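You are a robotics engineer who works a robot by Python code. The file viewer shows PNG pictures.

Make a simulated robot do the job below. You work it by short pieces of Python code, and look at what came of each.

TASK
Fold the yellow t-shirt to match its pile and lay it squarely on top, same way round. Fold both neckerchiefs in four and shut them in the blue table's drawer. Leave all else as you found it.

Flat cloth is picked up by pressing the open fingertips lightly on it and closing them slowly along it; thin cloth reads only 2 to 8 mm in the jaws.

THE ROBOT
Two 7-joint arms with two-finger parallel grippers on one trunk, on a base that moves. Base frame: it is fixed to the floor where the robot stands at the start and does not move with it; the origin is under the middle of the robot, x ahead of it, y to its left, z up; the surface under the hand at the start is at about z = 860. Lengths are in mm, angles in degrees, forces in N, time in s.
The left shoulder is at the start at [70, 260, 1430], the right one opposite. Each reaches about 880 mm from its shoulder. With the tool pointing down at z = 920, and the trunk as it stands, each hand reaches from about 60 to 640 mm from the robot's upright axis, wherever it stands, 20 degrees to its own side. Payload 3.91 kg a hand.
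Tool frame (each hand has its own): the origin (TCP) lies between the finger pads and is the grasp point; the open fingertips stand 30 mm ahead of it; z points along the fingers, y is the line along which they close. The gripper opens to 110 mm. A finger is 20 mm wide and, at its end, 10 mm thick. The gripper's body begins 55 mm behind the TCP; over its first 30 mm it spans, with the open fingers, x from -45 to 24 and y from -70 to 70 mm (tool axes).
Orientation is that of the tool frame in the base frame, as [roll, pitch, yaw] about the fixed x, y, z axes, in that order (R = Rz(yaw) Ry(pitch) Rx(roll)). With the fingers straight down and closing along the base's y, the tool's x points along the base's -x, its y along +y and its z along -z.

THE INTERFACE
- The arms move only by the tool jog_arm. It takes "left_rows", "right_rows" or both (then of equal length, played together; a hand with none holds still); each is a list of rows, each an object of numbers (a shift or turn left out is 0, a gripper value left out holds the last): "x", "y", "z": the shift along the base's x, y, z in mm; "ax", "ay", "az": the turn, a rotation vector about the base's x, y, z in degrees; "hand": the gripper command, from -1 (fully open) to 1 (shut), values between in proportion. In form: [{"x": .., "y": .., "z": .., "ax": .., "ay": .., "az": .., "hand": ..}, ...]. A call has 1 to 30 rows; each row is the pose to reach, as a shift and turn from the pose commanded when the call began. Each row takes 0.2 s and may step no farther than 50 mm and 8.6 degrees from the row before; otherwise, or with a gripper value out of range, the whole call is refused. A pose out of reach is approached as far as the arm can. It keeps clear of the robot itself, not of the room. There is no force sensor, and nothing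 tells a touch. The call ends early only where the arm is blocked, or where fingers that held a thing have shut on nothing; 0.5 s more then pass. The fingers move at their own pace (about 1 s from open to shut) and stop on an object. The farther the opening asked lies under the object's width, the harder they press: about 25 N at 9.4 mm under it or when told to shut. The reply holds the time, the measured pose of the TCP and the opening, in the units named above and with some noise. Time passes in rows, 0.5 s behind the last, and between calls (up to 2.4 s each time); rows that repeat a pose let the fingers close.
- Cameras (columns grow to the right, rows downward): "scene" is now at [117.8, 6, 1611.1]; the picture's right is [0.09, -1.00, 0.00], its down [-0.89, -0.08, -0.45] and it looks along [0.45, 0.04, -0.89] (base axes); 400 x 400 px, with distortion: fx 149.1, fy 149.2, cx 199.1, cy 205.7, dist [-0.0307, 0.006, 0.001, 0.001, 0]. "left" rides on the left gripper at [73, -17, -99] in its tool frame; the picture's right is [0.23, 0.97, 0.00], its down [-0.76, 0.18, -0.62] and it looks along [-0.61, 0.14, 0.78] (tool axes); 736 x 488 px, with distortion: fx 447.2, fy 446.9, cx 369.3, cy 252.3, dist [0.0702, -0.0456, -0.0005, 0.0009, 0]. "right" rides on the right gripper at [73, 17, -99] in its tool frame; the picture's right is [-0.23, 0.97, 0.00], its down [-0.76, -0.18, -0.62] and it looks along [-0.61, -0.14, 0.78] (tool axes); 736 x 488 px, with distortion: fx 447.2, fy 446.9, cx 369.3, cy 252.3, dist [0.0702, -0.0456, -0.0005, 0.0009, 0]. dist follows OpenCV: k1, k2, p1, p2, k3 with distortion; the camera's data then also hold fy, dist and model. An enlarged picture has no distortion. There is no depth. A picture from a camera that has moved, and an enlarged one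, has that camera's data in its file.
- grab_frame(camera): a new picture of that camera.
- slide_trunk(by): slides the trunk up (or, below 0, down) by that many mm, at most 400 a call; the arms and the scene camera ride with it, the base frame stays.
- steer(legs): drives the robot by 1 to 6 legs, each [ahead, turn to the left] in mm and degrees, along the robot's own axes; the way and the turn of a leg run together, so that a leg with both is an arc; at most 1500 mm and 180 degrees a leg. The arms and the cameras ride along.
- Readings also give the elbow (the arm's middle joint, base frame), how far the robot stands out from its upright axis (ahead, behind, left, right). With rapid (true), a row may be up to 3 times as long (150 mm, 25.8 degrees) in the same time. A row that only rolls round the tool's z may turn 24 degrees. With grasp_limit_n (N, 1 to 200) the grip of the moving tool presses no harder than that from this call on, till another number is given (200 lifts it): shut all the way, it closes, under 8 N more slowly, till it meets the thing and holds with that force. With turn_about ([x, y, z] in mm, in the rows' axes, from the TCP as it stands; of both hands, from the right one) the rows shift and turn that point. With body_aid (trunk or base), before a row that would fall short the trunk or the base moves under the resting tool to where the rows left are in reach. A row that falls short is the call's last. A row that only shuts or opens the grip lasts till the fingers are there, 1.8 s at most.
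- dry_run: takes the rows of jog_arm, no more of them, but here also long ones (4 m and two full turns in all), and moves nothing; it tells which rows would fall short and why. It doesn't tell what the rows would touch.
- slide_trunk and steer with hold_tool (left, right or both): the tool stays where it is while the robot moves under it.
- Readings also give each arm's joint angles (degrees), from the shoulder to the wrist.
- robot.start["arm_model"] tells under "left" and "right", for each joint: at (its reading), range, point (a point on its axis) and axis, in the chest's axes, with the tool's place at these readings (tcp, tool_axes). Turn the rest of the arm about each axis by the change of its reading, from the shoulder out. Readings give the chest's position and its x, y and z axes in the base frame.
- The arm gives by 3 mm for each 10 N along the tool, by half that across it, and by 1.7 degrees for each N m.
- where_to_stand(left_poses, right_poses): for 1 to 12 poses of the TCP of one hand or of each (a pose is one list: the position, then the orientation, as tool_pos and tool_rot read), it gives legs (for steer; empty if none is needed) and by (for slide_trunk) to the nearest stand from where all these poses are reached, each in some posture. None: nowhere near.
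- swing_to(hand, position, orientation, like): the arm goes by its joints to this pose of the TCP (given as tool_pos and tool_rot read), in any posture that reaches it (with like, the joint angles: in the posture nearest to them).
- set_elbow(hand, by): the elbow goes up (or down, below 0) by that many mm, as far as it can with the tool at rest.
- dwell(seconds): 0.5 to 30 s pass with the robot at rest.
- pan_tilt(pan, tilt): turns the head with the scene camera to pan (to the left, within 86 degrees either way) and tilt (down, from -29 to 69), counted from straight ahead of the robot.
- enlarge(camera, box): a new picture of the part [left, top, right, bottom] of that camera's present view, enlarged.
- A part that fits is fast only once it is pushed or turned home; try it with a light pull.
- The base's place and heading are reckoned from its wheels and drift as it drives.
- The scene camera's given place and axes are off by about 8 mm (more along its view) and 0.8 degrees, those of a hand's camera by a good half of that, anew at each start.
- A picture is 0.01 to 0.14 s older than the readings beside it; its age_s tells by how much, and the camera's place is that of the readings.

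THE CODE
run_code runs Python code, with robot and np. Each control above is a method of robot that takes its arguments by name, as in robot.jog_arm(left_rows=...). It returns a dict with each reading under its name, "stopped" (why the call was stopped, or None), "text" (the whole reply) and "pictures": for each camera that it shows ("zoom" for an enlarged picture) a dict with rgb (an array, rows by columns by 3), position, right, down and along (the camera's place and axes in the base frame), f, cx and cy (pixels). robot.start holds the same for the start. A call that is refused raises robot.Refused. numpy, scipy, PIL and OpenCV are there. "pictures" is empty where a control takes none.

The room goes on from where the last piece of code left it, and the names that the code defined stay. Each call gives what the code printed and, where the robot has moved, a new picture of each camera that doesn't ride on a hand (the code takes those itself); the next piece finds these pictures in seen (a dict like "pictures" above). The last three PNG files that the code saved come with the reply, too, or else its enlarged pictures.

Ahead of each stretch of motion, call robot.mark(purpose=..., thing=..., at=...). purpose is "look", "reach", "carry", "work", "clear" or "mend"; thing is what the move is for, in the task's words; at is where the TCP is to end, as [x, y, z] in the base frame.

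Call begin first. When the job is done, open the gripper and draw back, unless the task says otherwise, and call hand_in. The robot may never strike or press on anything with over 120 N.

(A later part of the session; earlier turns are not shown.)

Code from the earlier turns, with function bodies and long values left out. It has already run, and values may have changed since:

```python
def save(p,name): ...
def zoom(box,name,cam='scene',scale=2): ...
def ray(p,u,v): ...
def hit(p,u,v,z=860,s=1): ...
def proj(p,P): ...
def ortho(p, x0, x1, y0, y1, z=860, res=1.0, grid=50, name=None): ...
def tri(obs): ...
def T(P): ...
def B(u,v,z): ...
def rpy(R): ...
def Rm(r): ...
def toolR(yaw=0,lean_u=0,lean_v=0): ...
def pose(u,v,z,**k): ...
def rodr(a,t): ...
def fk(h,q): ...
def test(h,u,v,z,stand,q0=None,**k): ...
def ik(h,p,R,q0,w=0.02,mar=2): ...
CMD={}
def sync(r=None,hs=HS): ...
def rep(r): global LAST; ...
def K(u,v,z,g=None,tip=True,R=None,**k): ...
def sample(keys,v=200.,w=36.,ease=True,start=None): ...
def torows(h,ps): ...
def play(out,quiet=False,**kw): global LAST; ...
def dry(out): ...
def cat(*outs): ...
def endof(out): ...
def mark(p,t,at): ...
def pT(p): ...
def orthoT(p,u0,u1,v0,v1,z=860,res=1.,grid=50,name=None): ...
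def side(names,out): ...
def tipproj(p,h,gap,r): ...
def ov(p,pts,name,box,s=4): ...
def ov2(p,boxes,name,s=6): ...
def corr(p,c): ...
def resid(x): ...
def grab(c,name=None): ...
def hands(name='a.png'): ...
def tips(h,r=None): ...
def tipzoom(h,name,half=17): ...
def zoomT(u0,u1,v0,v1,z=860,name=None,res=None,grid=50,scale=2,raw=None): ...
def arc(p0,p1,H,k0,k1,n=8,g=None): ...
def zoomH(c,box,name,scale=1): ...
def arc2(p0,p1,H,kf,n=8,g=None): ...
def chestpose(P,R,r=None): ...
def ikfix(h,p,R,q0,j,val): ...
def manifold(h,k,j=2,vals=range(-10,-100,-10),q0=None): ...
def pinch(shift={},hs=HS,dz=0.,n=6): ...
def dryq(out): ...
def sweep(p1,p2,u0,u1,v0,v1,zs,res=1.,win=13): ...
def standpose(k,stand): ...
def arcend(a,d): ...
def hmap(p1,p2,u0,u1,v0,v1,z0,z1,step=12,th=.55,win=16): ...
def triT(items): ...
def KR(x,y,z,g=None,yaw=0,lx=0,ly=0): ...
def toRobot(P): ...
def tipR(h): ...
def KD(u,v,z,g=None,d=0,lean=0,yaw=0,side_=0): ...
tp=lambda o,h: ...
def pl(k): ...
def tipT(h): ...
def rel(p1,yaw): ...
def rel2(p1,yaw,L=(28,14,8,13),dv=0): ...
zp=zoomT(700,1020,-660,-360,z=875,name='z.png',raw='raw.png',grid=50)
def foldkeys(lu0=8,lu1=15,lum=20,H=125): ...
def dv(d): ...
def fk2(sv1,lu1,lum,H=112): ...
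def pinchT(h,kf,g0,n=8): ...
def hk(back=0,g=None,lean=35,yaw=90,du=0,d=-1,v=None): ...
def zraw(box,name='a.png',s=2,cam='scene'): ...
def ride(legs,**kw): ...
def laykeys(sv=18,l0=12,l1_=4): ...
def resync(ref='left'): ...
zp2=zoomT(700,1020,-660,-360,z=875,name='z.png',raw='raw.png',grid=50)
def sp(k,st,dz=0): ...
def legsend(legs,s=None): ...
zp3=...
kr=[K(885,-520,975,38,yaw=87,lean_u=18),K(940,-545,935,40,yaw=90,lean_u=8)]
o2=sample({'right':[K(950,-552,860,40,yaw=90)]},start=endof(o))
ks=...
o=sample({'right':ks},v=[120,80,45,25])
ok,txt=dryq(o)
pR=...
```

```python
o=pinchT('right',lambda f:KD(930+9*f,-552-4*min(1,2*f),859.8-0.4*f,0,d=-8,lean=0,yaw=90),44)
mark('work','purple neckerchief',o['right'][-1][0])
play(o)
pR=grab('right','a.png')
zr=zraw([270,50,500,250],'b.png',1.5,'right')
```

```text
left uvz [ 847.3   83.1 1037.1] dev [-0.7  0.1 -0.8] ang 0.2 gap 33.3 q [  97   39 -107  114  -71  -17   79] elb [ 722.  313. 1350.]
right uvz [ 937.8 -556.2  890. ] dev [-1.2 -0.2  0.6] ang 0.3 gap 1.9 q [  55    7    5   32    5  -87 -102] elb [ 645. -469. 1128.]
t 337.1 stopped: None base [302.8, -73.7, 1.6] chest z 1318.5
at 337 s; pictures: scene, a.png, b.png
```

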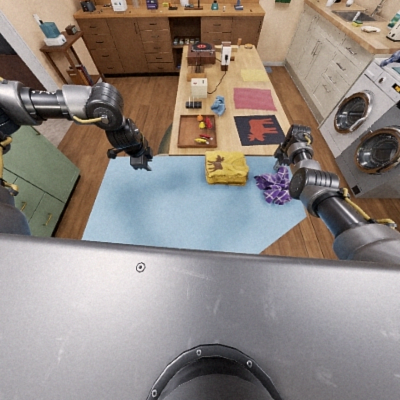

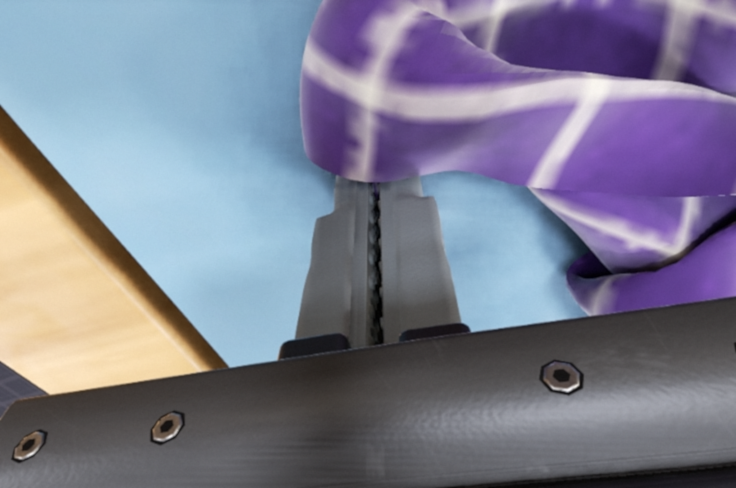

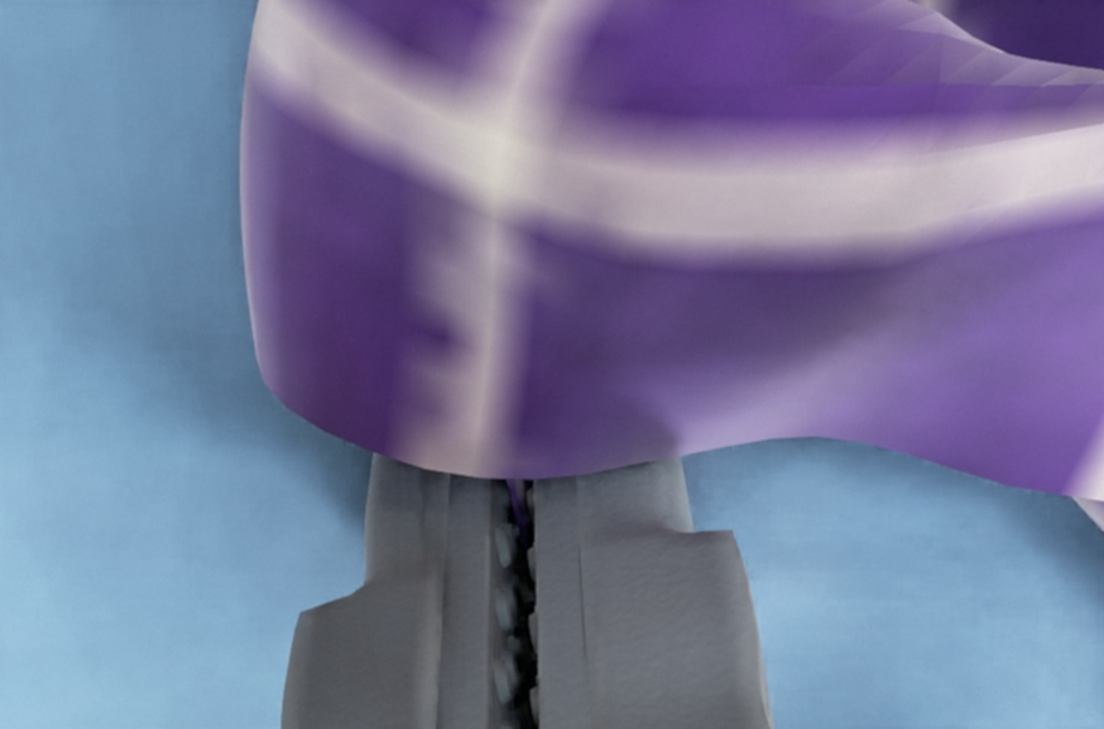

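```python
ks=[K(938,-553,885,0,yaw=68,lean_u=2),K(925,-560,935,0,yaw=20,lean_u=14),K(885,-585,985,0,yaw=-55,lean_u=26)]
o=sample({'right':ks},v=110,w=42); ok,txt=dryq(o); print(len(o['right']),txt)
if ok:
    mark('carry','purple neckerchief',ks[-1][0])
    play(o)
    pR=grab('right','a.png')
    zp4=zoomT(700,1060,-720,-360,z=865,name='z.png',raw='raw.png',grid=50)
```

```text
18 every row is in reach
left uvz [ 847.9   83.  1036.7] dev [-0.1  0.  -1.2] ang 0.0 gap 33.3 q [  97   39 -107  114  -71  -17   79] elb [ 722.  313. 1350.]
right uvz [ 871.8 -585.7 1011.2] dev [-0.1 -0.7 -0.8] ang 0.2 gap 1.9 q [  43   -4   46   89  -53 -106   57] elb [ 601. -409. 1056.]
t 343.1 stopped: None base [302.8, -73.7, 1.6] chest z 1318.6
at 343 s; pictures: scene, a.png, z.png, raw.png
```

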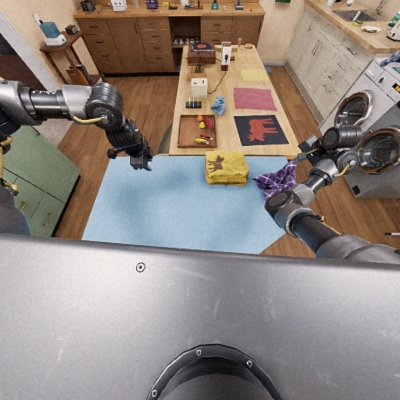

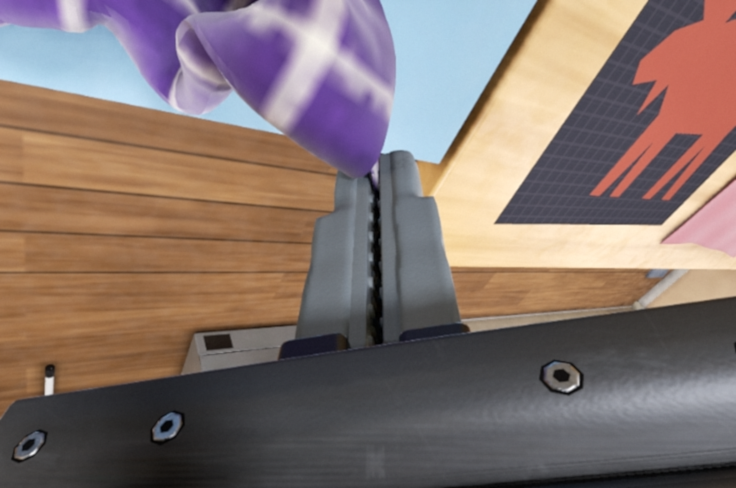

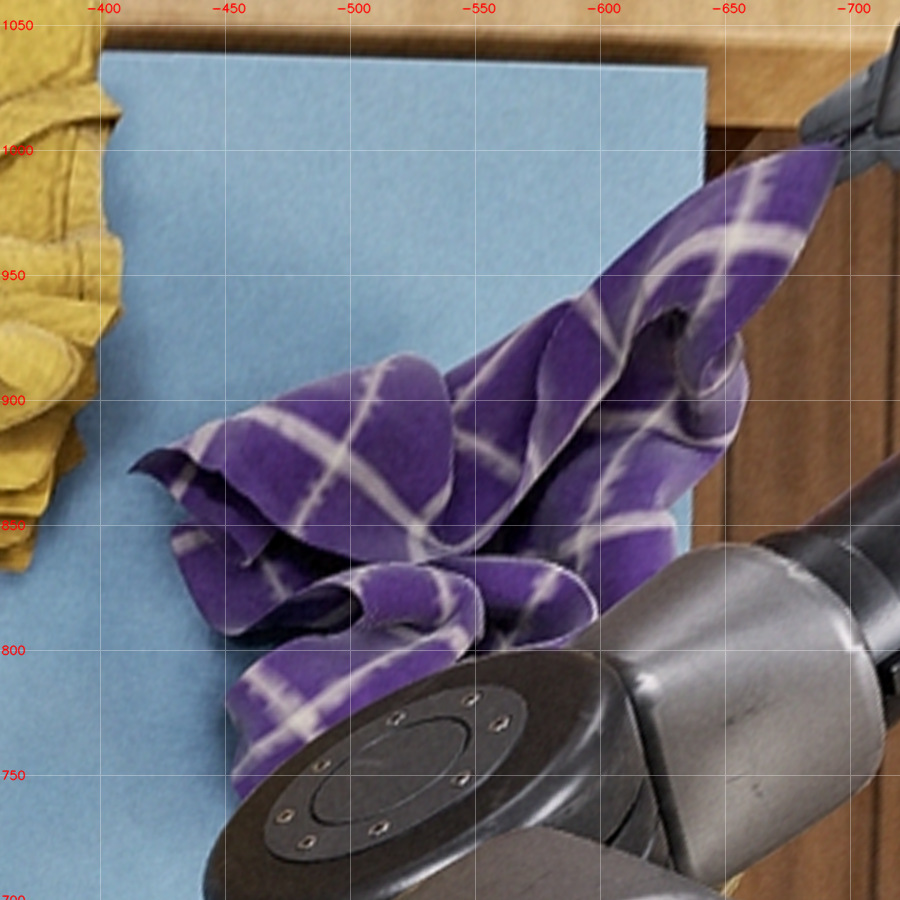

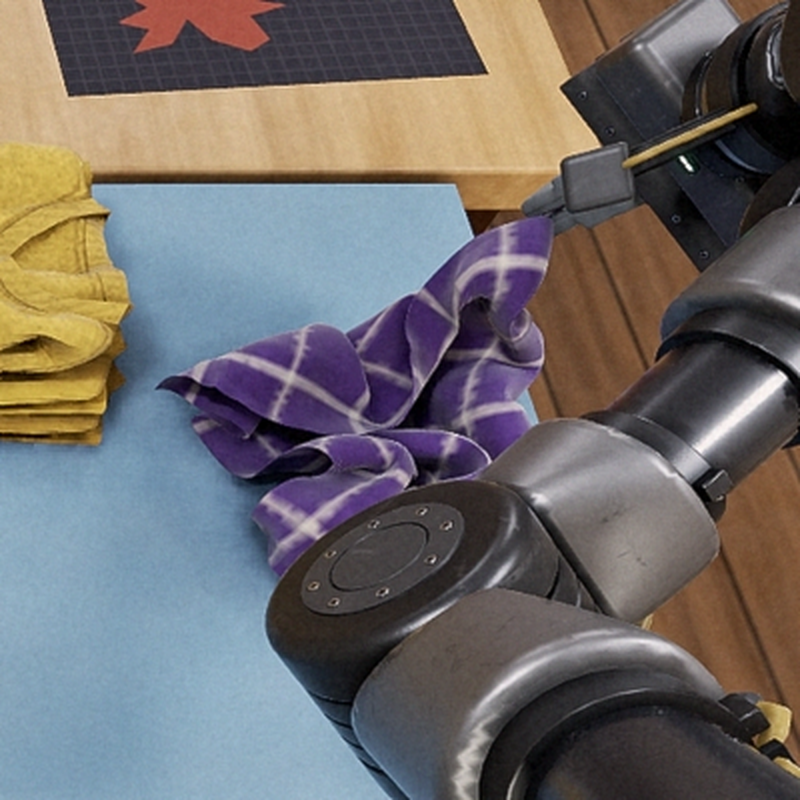

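```python
s0=arcend(0,0)
for dh in (-22,-26,-30):
    st=(s0[0],s0[1],s0[2]+dh)
    k=tuple(CMD['right'])
    kr=[standpose(k,(s0[0],s0[1],s0[2]+dh*f)) for f in (.33,.66,1)]
    o=sample({'right':kr,'left':[None]*3})
    kl=[standpose(K(870,-330,1000,40,yaw=-95,lean_u=12),st),standpose(K(868,-415,950,40,yaw=-90,lean_u=4),st),standpose(K(868,-425,860,40,yaw=-90),st)]
    o2=sample({'left':kl,'right':[None]*3},start=endof(o))
    print(dh,dryq(cat(o,o2))[1][:260])
```

```text
-22 left hand would fall short: row 19, 20 (row 19: joint 2, 3 at its end (1 is at the shoulder); short by 31.0 mm and 1.0 degrees; another posture of the arm reaches the last pose; with body_aid the robot looks for a place from which the rows are in reach)
-26 left hand would fall short: row 20 (row 20: joint 3 at its end (1 is at the shoulder); short by 7.0 mm and 0.0 degrees; another posture of the arm reaches the last pose; with body_aid the robot looks for a place from which the rows are in reach)
-30 every row is in reach
at 343 s; pictures: scene
```

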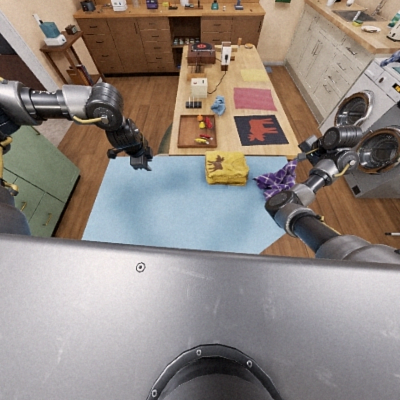

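```python
mark('reach','purple neckerchief',K(868,-420,900,yaw=-90)[0])
r=robot.steer(legs=[[0,-31]],hold_tool='right'); sync(r); rep(r); print(arcend(0,0),tipT('left'),tipT('right'))
kl=[K(872,-340,1000,38,yaw=-100,lean_u=10),K(868,-418,955,38,yaw=-90,lean_u=3)]
o=sample({'left':kl},v=170); ok,txt=dryq(o); print(txt)
if ok:
    play(o)
    pL=grab('left','a.png')
    orthoT(pL,800,940,-500,-360,865,.2,10,'b.png')
    zp5=zoomT(780,980,-560,-360,z=865,name='z.png',grid=20)
```

```text
left uvz [ 872.6 -224.8 1036.7] dev [0. 0. 0.] ang 0.0 gap 33.3 q [  97   39 -107  114  -72  -17   78] elb [ 878.   38. 1348.]
right uvz [ 878.  -576.7 1011. ] dev [0. 0. 0.] ang 0.0 gap 1.9 q [ 60 -12  -6  40 -35 -74  66] elb [ 506. -500. 1159.]
t 348.2 stopped: None base [300.8, -72.4, -28.5] chest z 1318.3
(np.float64(287.3983554567839), np.float64(-114.56258237634184), np.float64(-36.7)) [ 880.  -230.4 1008.2] [ 891.1 -576.6  984. ]
every row is in reach
left uvz [ 866.1 -417.3  984.8] dev [-0.3  0.7 -0.2] ang 0.2 gap 36.2 q [  93    0 -119   54  -68   16   93] elb [ 787. -198. 1320.]
right uvz [ 878.2 -576.  1011.2] dev [0.2 0.7 0.2] ang 0.0 gap 1.9 q [ 60 -12  -5  40 -35 -74  67] elb [ 506. -499. 1156.]
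t 350.7 stopped: None base [300.8, -72.4, -28.5] chest z 1314.8
at 351 s; pictures: scene, a.png, b.png, z.png
```

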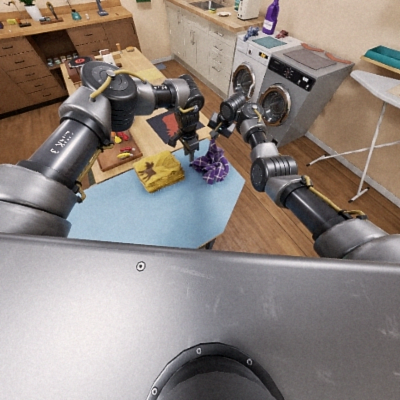

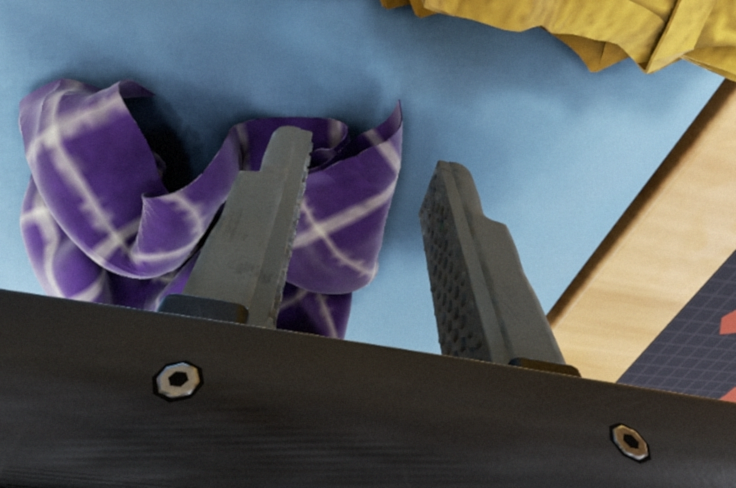

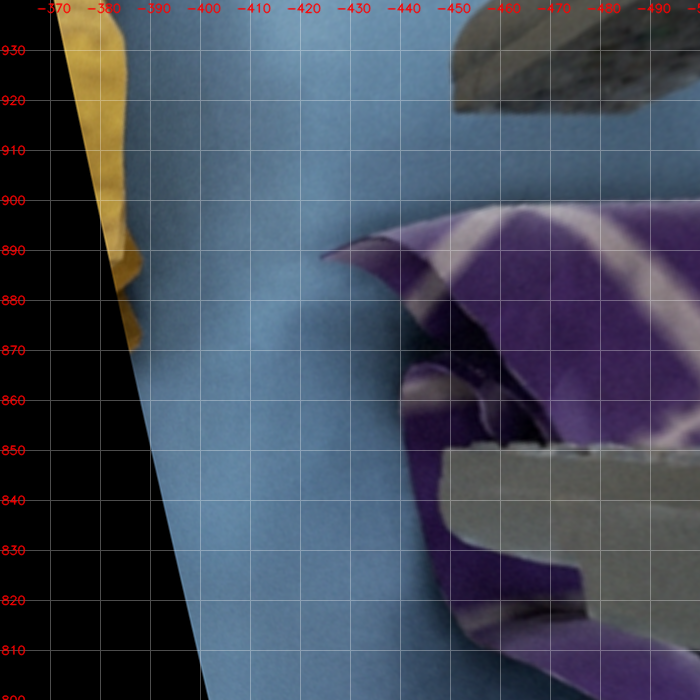

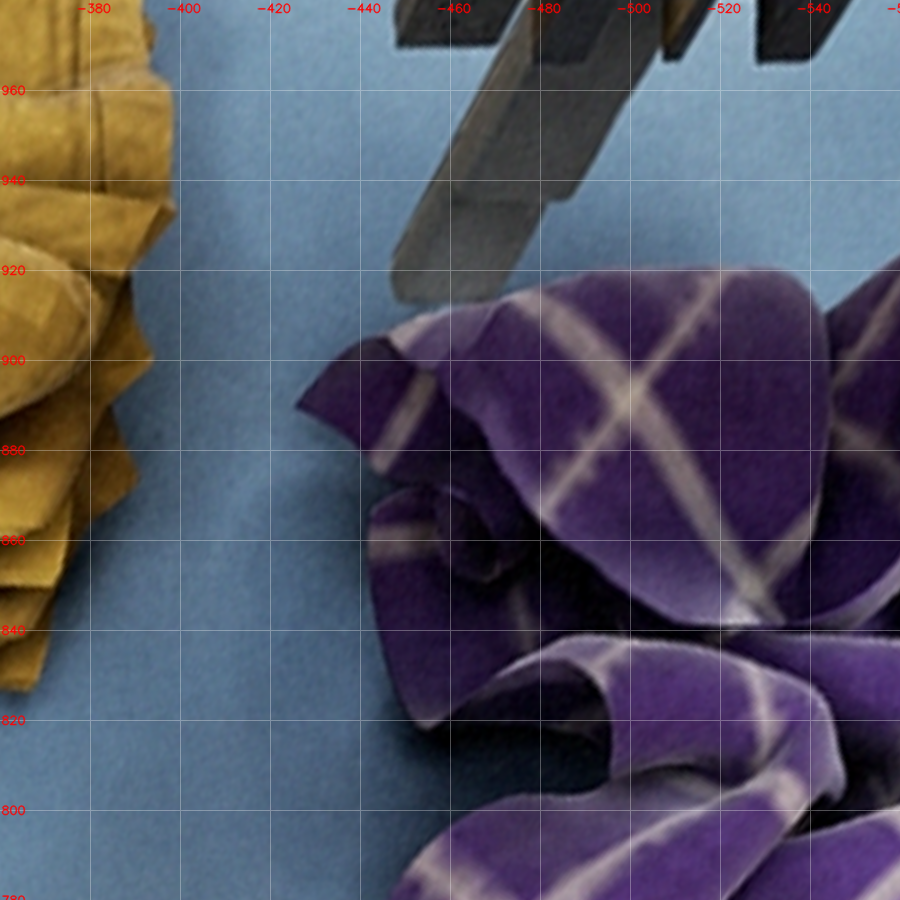

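```python
print(triT([(pL,888.5,-424,865),(zp5,890,-425.5,865)]))
ks=[KD(886,-432,905,34,d=-17,yaw=-90),KD(887,-434,872,34,d=-17,yaw=-90),KD(887,-435,860.3,34,d=-17,yaw=-90)]
o=sample({'left':ks},v=[120,90,40]); ok,txt=dryq(o); print(txt)
if ok:
    play(o)
    pL=grab('left','a.png')
    orthoT(pL,840,940,-490,-400,865,.15,10,'b.png')
```

```text
(array([ 888. , -423.9,  867.3]), [np.float64(0.7), np.float64(0.7)])
left hand would fall short: row 7 (row 7: joint 3 at its end (1 is at the shoulder); short by 3.0 mm and 0.0 degrees; another posture of the arm reaches the last pose; with body_aid the robot looks for a place from which the rows are in reach)
at 351 s; pictures: scene
```

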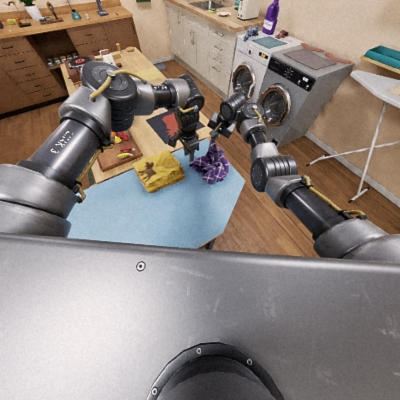

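```python
for sd in (-3,-5,-8):
    ks=[KD(886,-432,905,34,d=-17,yaw=-90,side_=sd),KD(887,-434,872,34,d=-17,yaw=-90,side_=sd),KD(887,-435.5,861,34,d=-17,yaw=-90,side_=sd)]
    o=sample({'left':ks},v=[120,90,40]); ok,txt=dryq(o); print(sd,txt)
    if ok: break
if ok:
    play(o)
    pL=grab('left','a.png')
    orthoT(pL,840,940,-490,-400,865,.15,10,'b.png')
```

```text
-3 every row is in reach
left uvz [ 887.1 -434.1  890.9] dev [-0.4 -0.1 -0.1] ang 0.0 gap 33.3 q [  80  -10 -137   25  -54   36   71] elb [ 736. -234. 1230.]
right uvz [ 877.9 -576.9 1011. ] dev [-0.1 -0.2  0. ] ang 0.1 gap 1.9 q [ 60 -12  -5  40 -35 -74  67] elb [ 506. -499. 1156.]
t 352.5 stopped: None base [300.8, -72.4, -28.5] chest z 1314.8
at 353 s; pictures: scene, a.png, b.png
```

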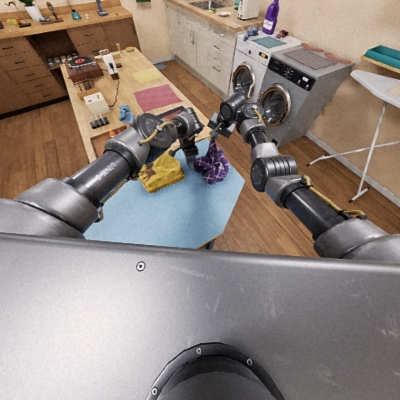

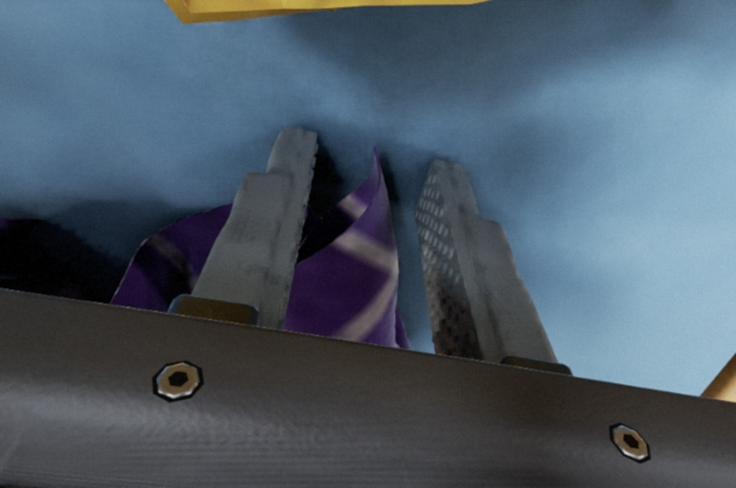

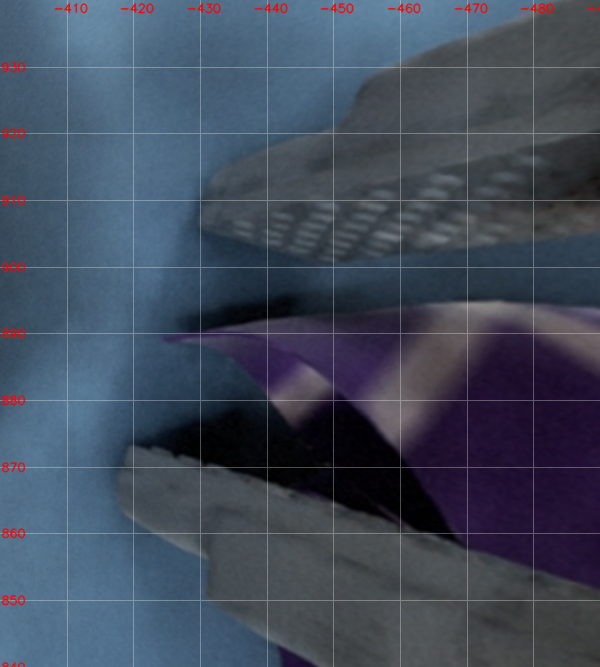

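```python
o=pinchT('left',lambda f:KD(887-0.5*f,-435.5-2.5*f,861,0,d=-17,yaw=-90,side_=-3-1*f),34,n=5)
ok,txt=dryq(o); print(txt)
mark('work','purple neckerchief',o['left'][-1][0])
play(o)
a,b=hands('a.png')
print(tipR('left'),tipR('right'))
```

```text
every row is in reach
left uvz [ 887.3 -435.4  890.8] dev [ 0.2  0.6 -0.1] ang 0.3 gap 1.9 q [  80  -10 -136   25  -54   35   71] elb [ 738. -233. 1230.]
right uvz [ 878.1 -576.5 1011. ] dev [0.1 0.2 0. ] ang 0.0 gap 1.9 q [ 60 -12  -5  40 -35 -74  67] elb [ 506. -499. 1156.]
t 354.0 stopped: None base [300.8, -72.4, -28.5] chest z 1314.8
[673.6  98.7 861. ] [760.1  -9.7 984. ]
at 354 s; pictures: scene, t1.png, t2.png, a.png
```

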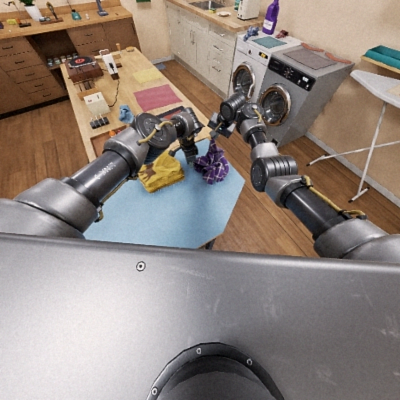

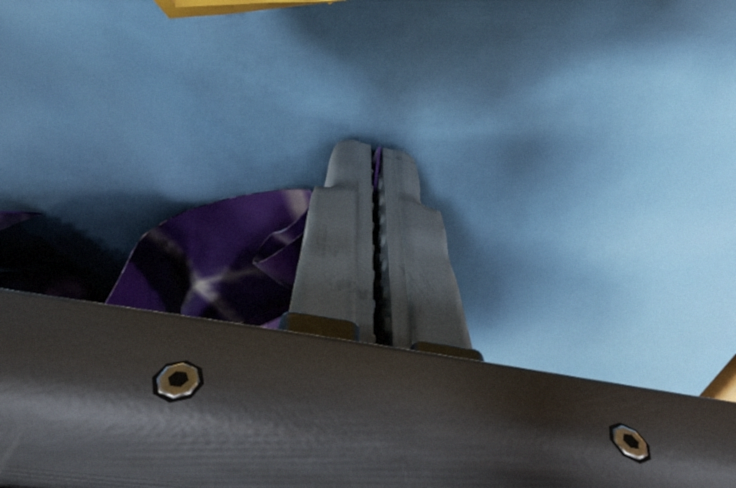

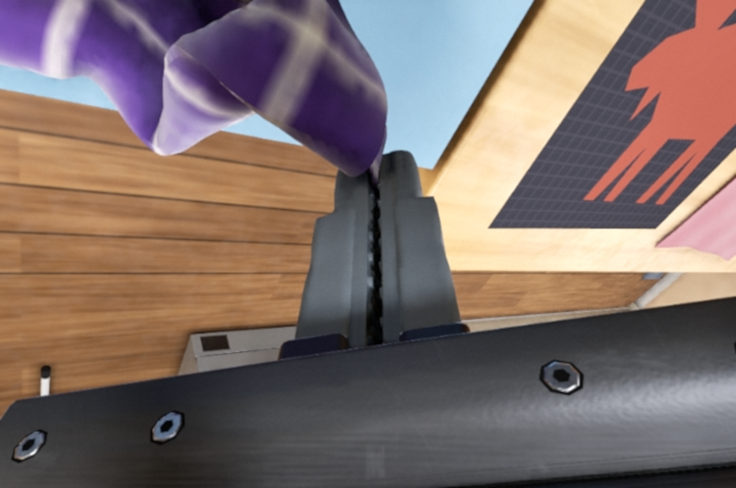

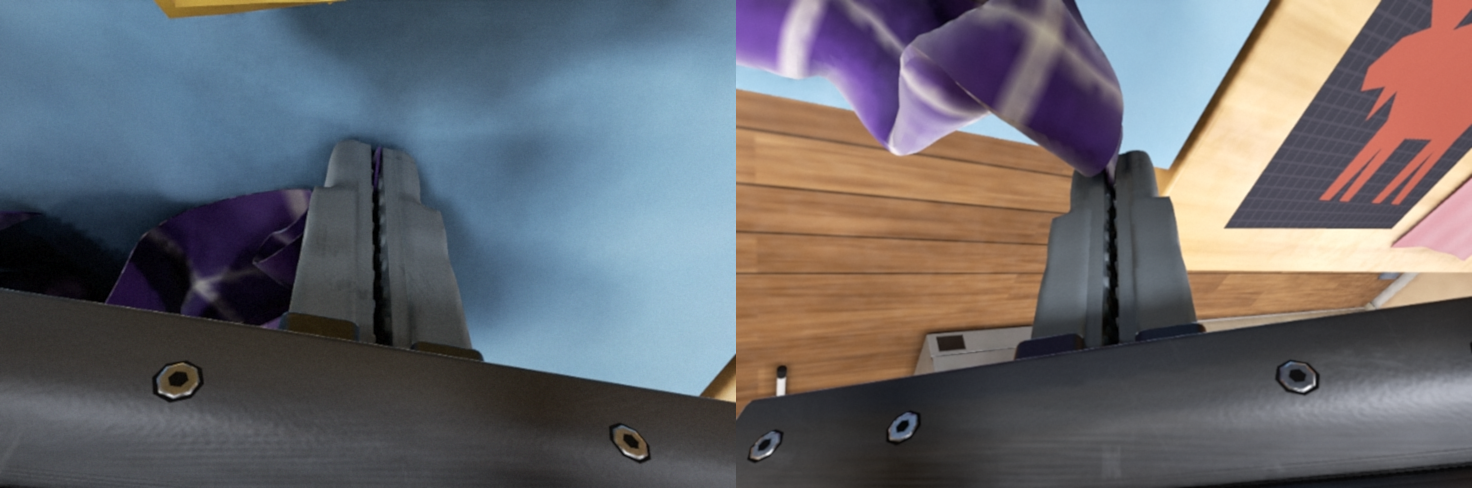

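```python
def lk(yr=-70,X=620,Z=1180,LX=58,half=142,yc=-70):
    kl=[KR(668,92,930,0,yaw=-72,lx=8),KR(650,82,1040,0,yaw=-80,lx=30),KR(X,yc+half,Z,0,yaw=-90,lx=LX)]
    kr=[KR(735,-50,1000,0,yaw=-25,lx=27,ly=10),KR(680,-140,1070,0,yaw=(yr-25)/2,lx=38,ly=4),KR(X,yc-half,Z,0,yaw=yr,lx=LX)]
    return kl,kr
for a in [dict(),dict(X=650),dict(yr=-50),dict(X=650,LX=45,yr=-60)]:
    kl,kr=lk(**a); o=sample({'left':kl,'right':kr},v=[110,160,170]); ok,txt=dryq(o); print(a,len(o['left']),txt)
    if ok: break
print(np.linalg.norm(tp(o,'left')-tp(o,'right'),axis=1).round())
if ok:
    mark('work','purple neckerchief',kl[-1][0])
    play(o)
    a,b=hands('a.png')
    z=zraw([150,60,310,220],'b.png',2.2)
```

```text
{} 13 every row is in reach
[180. 174. 171. 172. 180. 194. 210. 226. 239. 253. 266. 279. 284.]
left uvz [ 807.2 -411.5 1196. ] dev [0.  0.6 0.1] ang 0.1 gap 1.9 q [ 123    0 -124  116  -71  -37  118] elb [ 748. -164. 1509.]
right uvz [ 637.7 -639.6 1195.5] dev [ 0.3  0.3 -0.4] ang 0.3 gap 1.9 q [  34  -12    7  127  -32 -103   90] elb [ 417. -447. 1026.]
t 357.1 stopped: None base [300.8, -72.4, -28.5] chest z 1318.6
at 360 s; pictures: scene, t2.png, a.png, b.png
```

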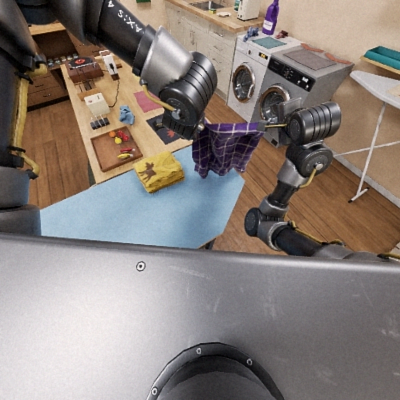

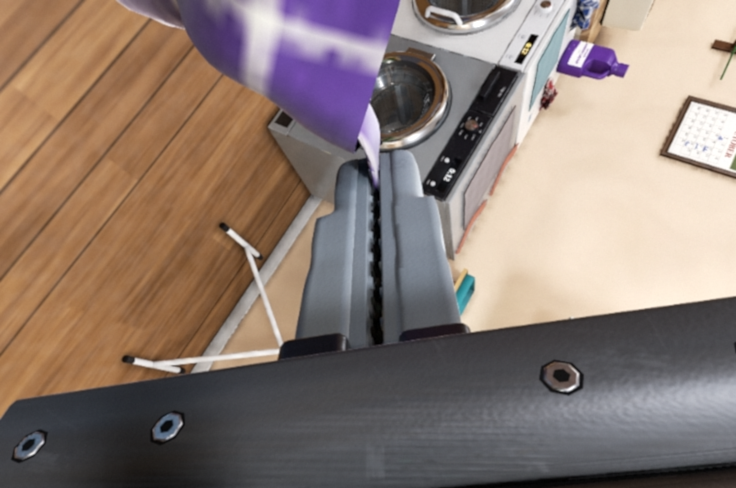

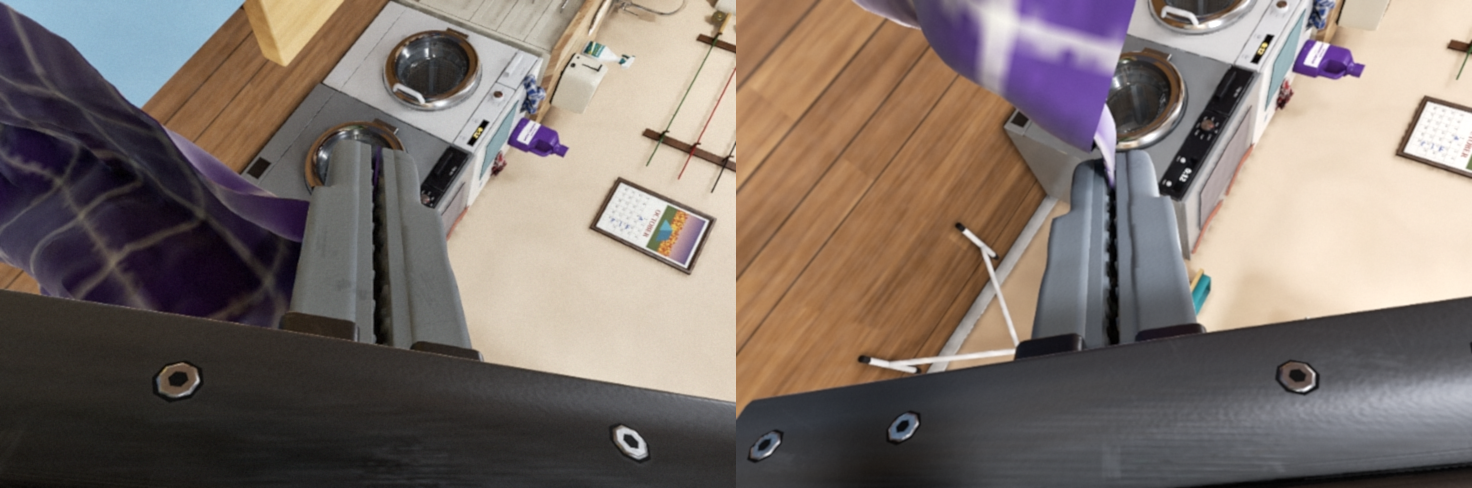

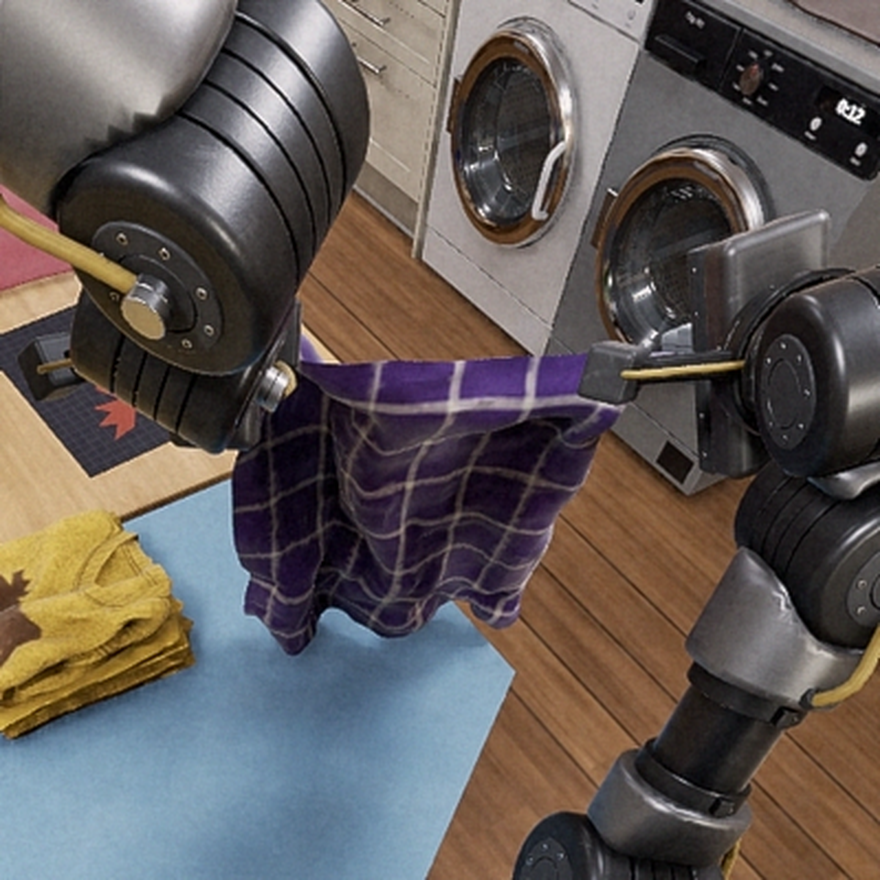

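```python
mark('carry','purple neckerchief',B(450,80,1290))
r=robot.slide_trunk(by=60); sync(r); rep(r)
z=zraw([170,100,290,220],'b.png',2.2)
print(tipR('left'),tipR('right'))
```

```text
left uvz [ 807.  -412.5 1255.4] dev [0. 0. 0.] ang 0.0 gap 1.9 q [ 123    0 -124  116  -71  -37  118] elb [ 749. -165. 1568.]
right uvz [ 637.4 -640.6 1254.9] dev [0. 0. 0.] ang 0.0 gap 1.9 q [  34  -11    7  127  -31 -103   90] elb [ 414. -449. 1085.]
t 361.2 stopped: None base [300.8, -72.4, -28.5] chest z 1378.4
[ 620.1   71.7 1239.4] [ 620.3 -212.5 1238.9]
at 362 s; pictures: scene, b.png
```

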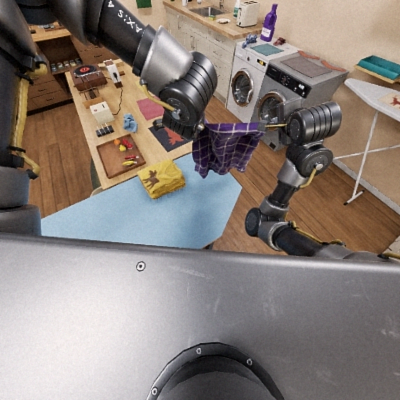

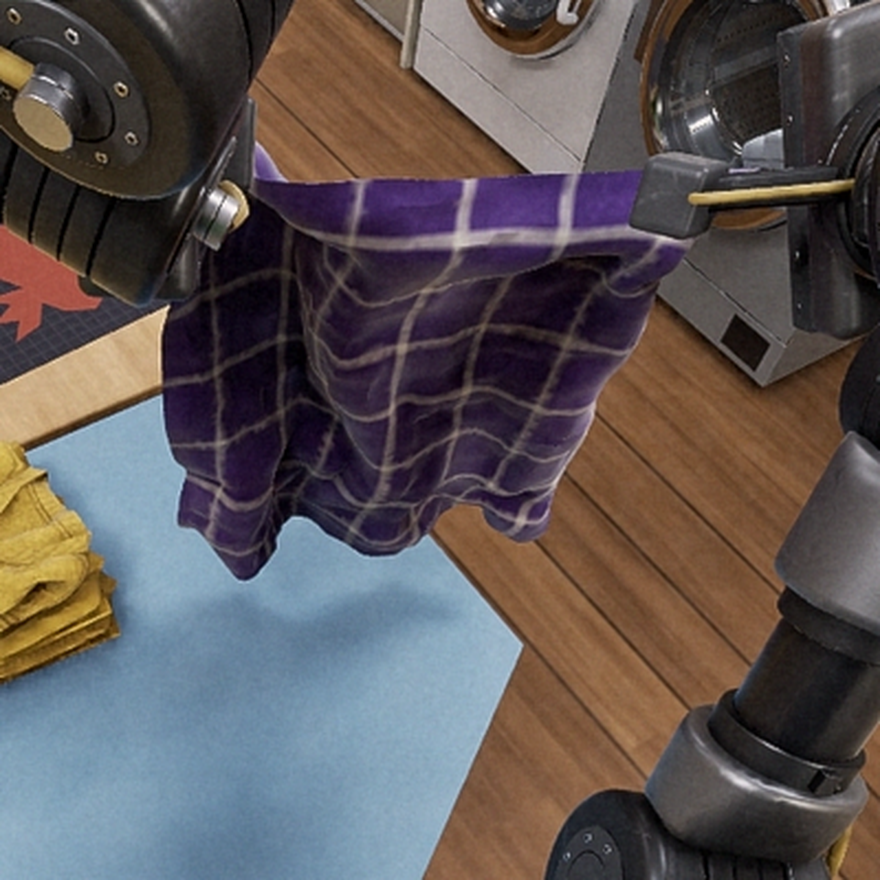

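```python
legs=[[-490,35.7]]; print(legsend(legs).round())
r=robot.steer(legs=legs); sync(r); rep(r); print(arcend(0,0),tipT('left'),tipT('right'))
def dk(half=152,yc=45,yr=-70):
    kl=[KR(615,yc+half-50,1130,0,yaw=-90,lx=50),KR(625,yc+half,1000,0,yaw=-90,lx=36),KR(690,yc+half,915,0,yaw=-90,lx=24)]
    kr=[KR(615,yc-half-45,1130,0,yaw=yr,lx=50),KR(625,yc-half,1000,0,yaw=yr,lx=36),KR(690,yc-half,915,0,yaw=yr,lx=24)]
    return kl,kr
kl,kr=dk(); o=sample({'left':kl,'right':kr},v=170); print(len(o['left']),dryq(o))
z=zoomT(200,1100,-450,450,z=860,name='b.png',grid=50)
```

```text
[[ 205.  -61.  -30.]
 [ 117.  -18.  -22.]
 [  25.   14.  -15.]
 [ -71.   33.   -8.]
 [-169.   41.   -1.]]
left uvz [ 429.8   94.2 1255.8] dev [0. 0. 0.] ang 0.0 gap 1.9 q [ 123    0 -123  116  -71  -37  117] elb [ 240.  265. 1568.]
right uvz [ 420.  -189.9 1255.5] dev [0. 0. 0.] ang 0.0 gap 1.9 q [  33  -11    7  127  -31 -103   90] elb [ 128. -160. 1085.]
t 365.8 stopped: None base [-171.6, 22.0, 6.4] chest z 1378.4
(np.float64(-166.70776468225532), np.float64(46.250202103837154), np.float64(-1.7999999999999985)) [ 455.2   93.3 1239.8] [ 445.5 -190.7 1239.6]
13 (True, 'every row is in reach')
at 367 s; pictures: scene, b.png
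```

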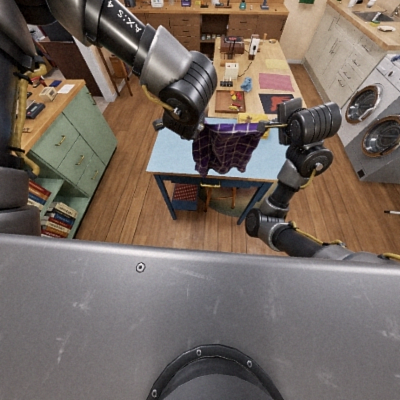

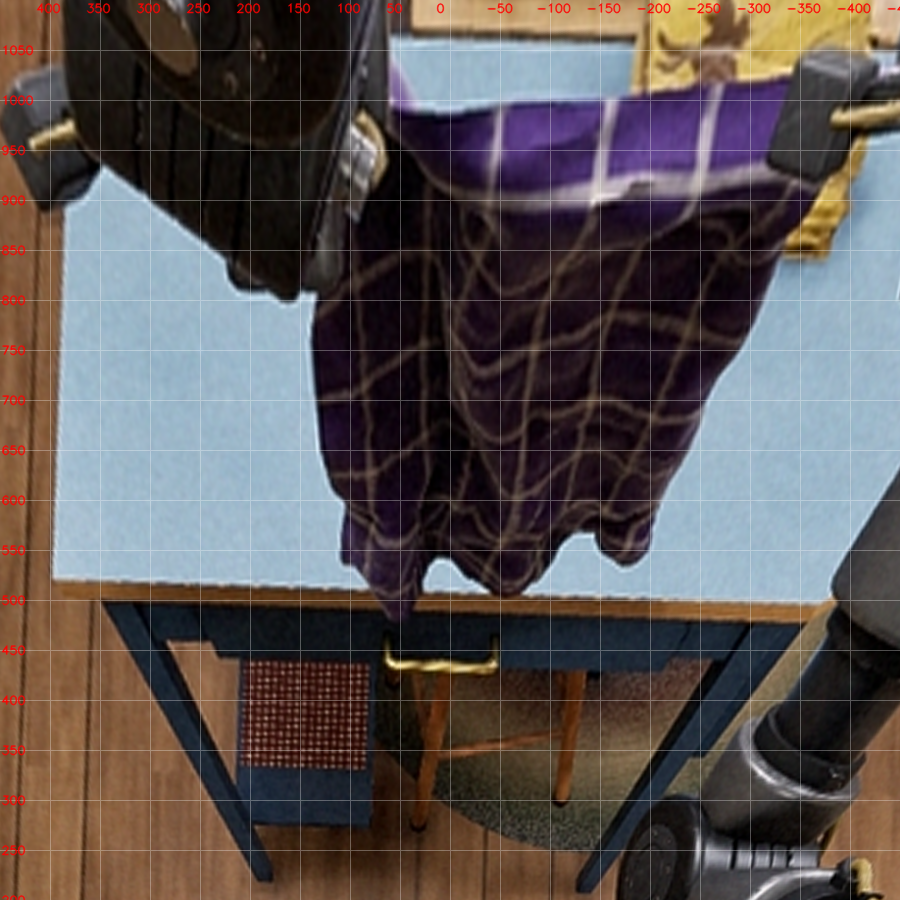

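```python
mark('work','purple neckerchief',kl[-1][0])
print(np.linalg.norm(tp(o,'left')-tp(o,'right'),axis=1).round())
play(o)
a,b=hands('a.png')
z=zoomT(420,720,-150,300,z=915,name='b.png',raw='raw.png',grid=50)
```

```text
[287. 291. 295. 297. 300. 301. 303. 304. 304. 304. 304. 304. 304.]
left uvz [515.5 222.5 942.8] dev [-1.4  0.7  0.4] ang 0.2 gap 1.9 q [  83   17 -122   68  -42  -14   54] elb [ 281.  373. 1318.]
right uvz [505.9 -81.7 943.3] dev [-1.5  0.3  0.9] ang 0.3 gap 1.9 q [ 41   1 -28  63 -34 -74 129] elb [ 162. -221. 1110.]
t 371.2 stopped: None base [-171.6, 22.0, 6.4] chest z 1378.7
at 373 s; pictures: scene, a.png, b.png, raw.png
```

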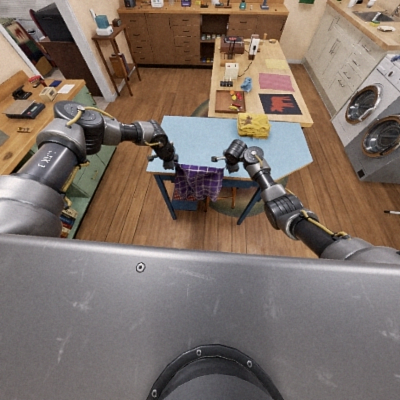

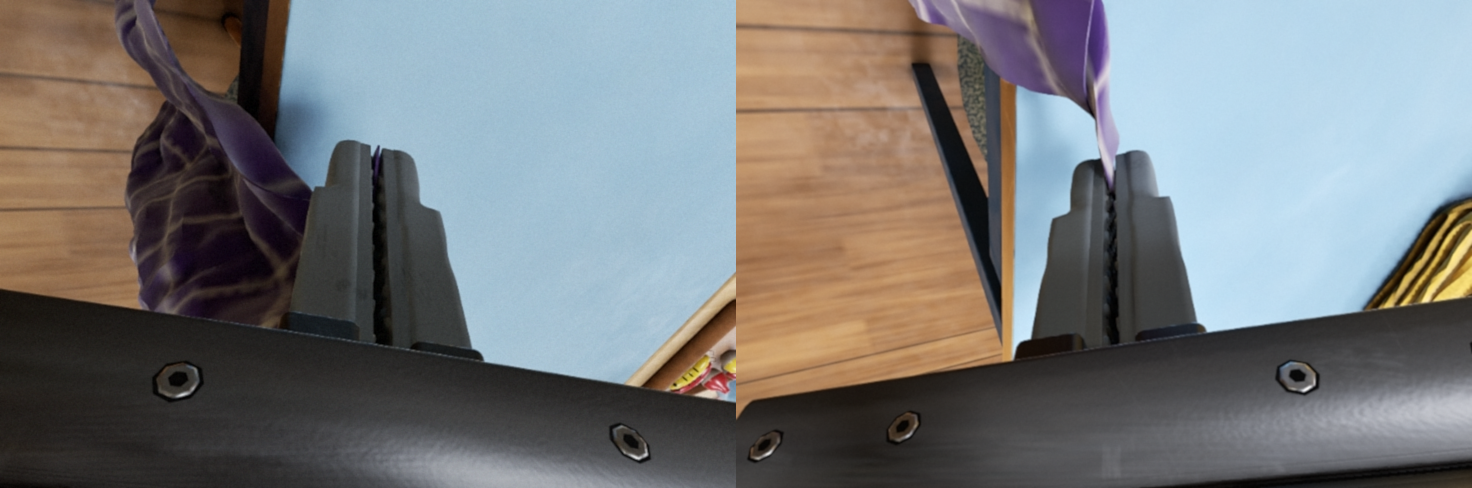

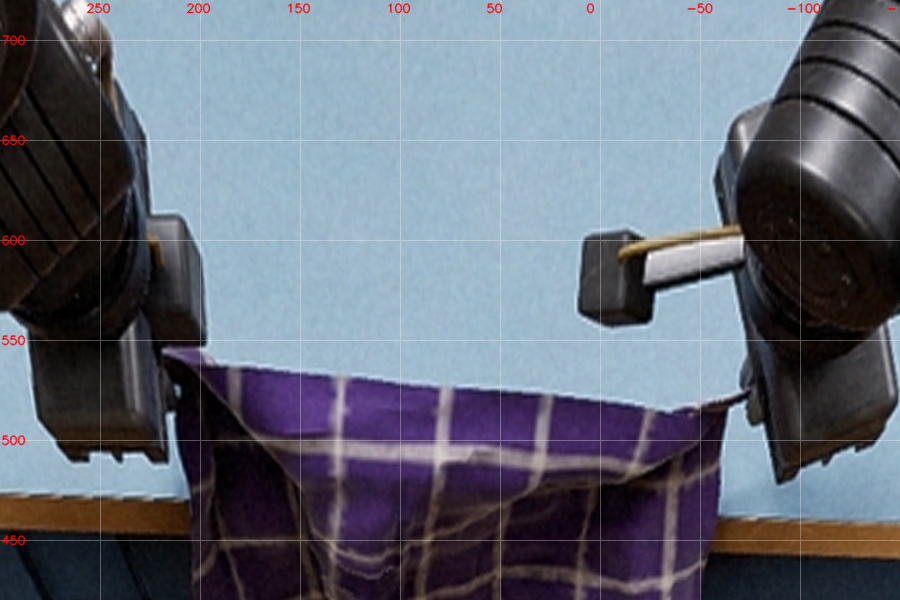

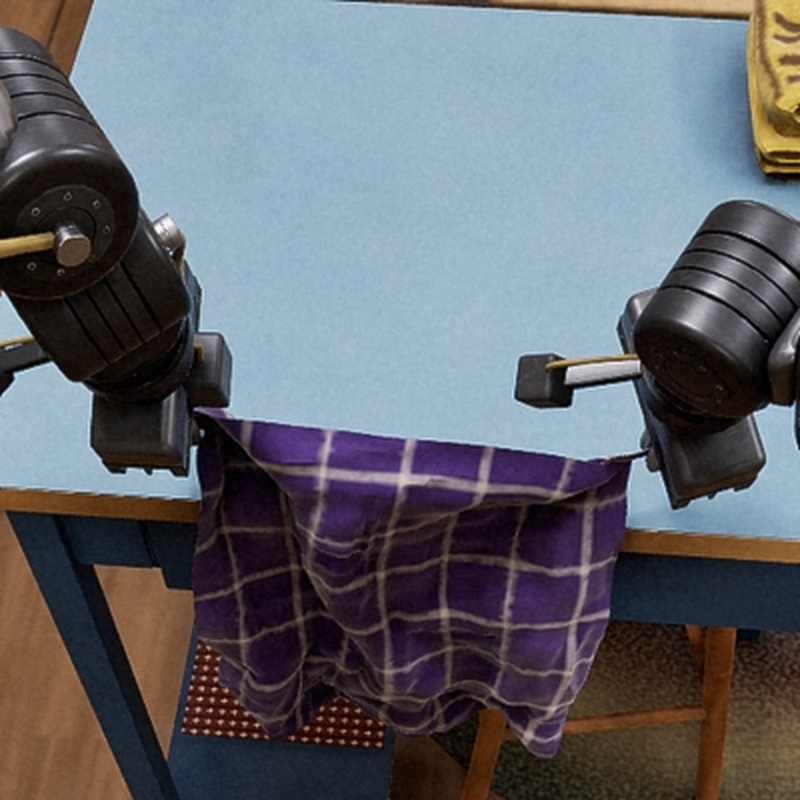

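```python
mark('work','purple neckerchief',B(945,60,940))
r=robot.steer(legs=[[415,0]]); sync(r); rep(r); print(arcend(0,0),tipT('left'),tipT('right'))
a,b=hands('a.png')
z=zoomT(500,1060,-220,340,z=860,name='b.png',raw='raw.png',grid=50)
```

```text
left uvz [932.4 202.1 941.9] dev [0. 0. 0.] ang 0.0 gap 1.9 q [  83   17 -122   68  -42  -14   54] elb [ 697.  353. 1318.]
right uvz [ 921.3 -102.7  942. ] dev [0. 0. 0.] ang 0.0 gap 1.9 q [ 41   1 -27  63 -34 -75 129] elb [ 577. -240. 1110.]
t 376.2 stopped: None base [243.2, 62.3, 5.8] chest z 1378.6
(np.float64(249.59936192662764), np.float64(26.975702508374827), np.float64(-2.3999999999999986)) [944.6 201.7 914.5] [ 933.4 -103.   914.6]
at 376 s; pictures: scene, a.png, b.png, raw.png
```

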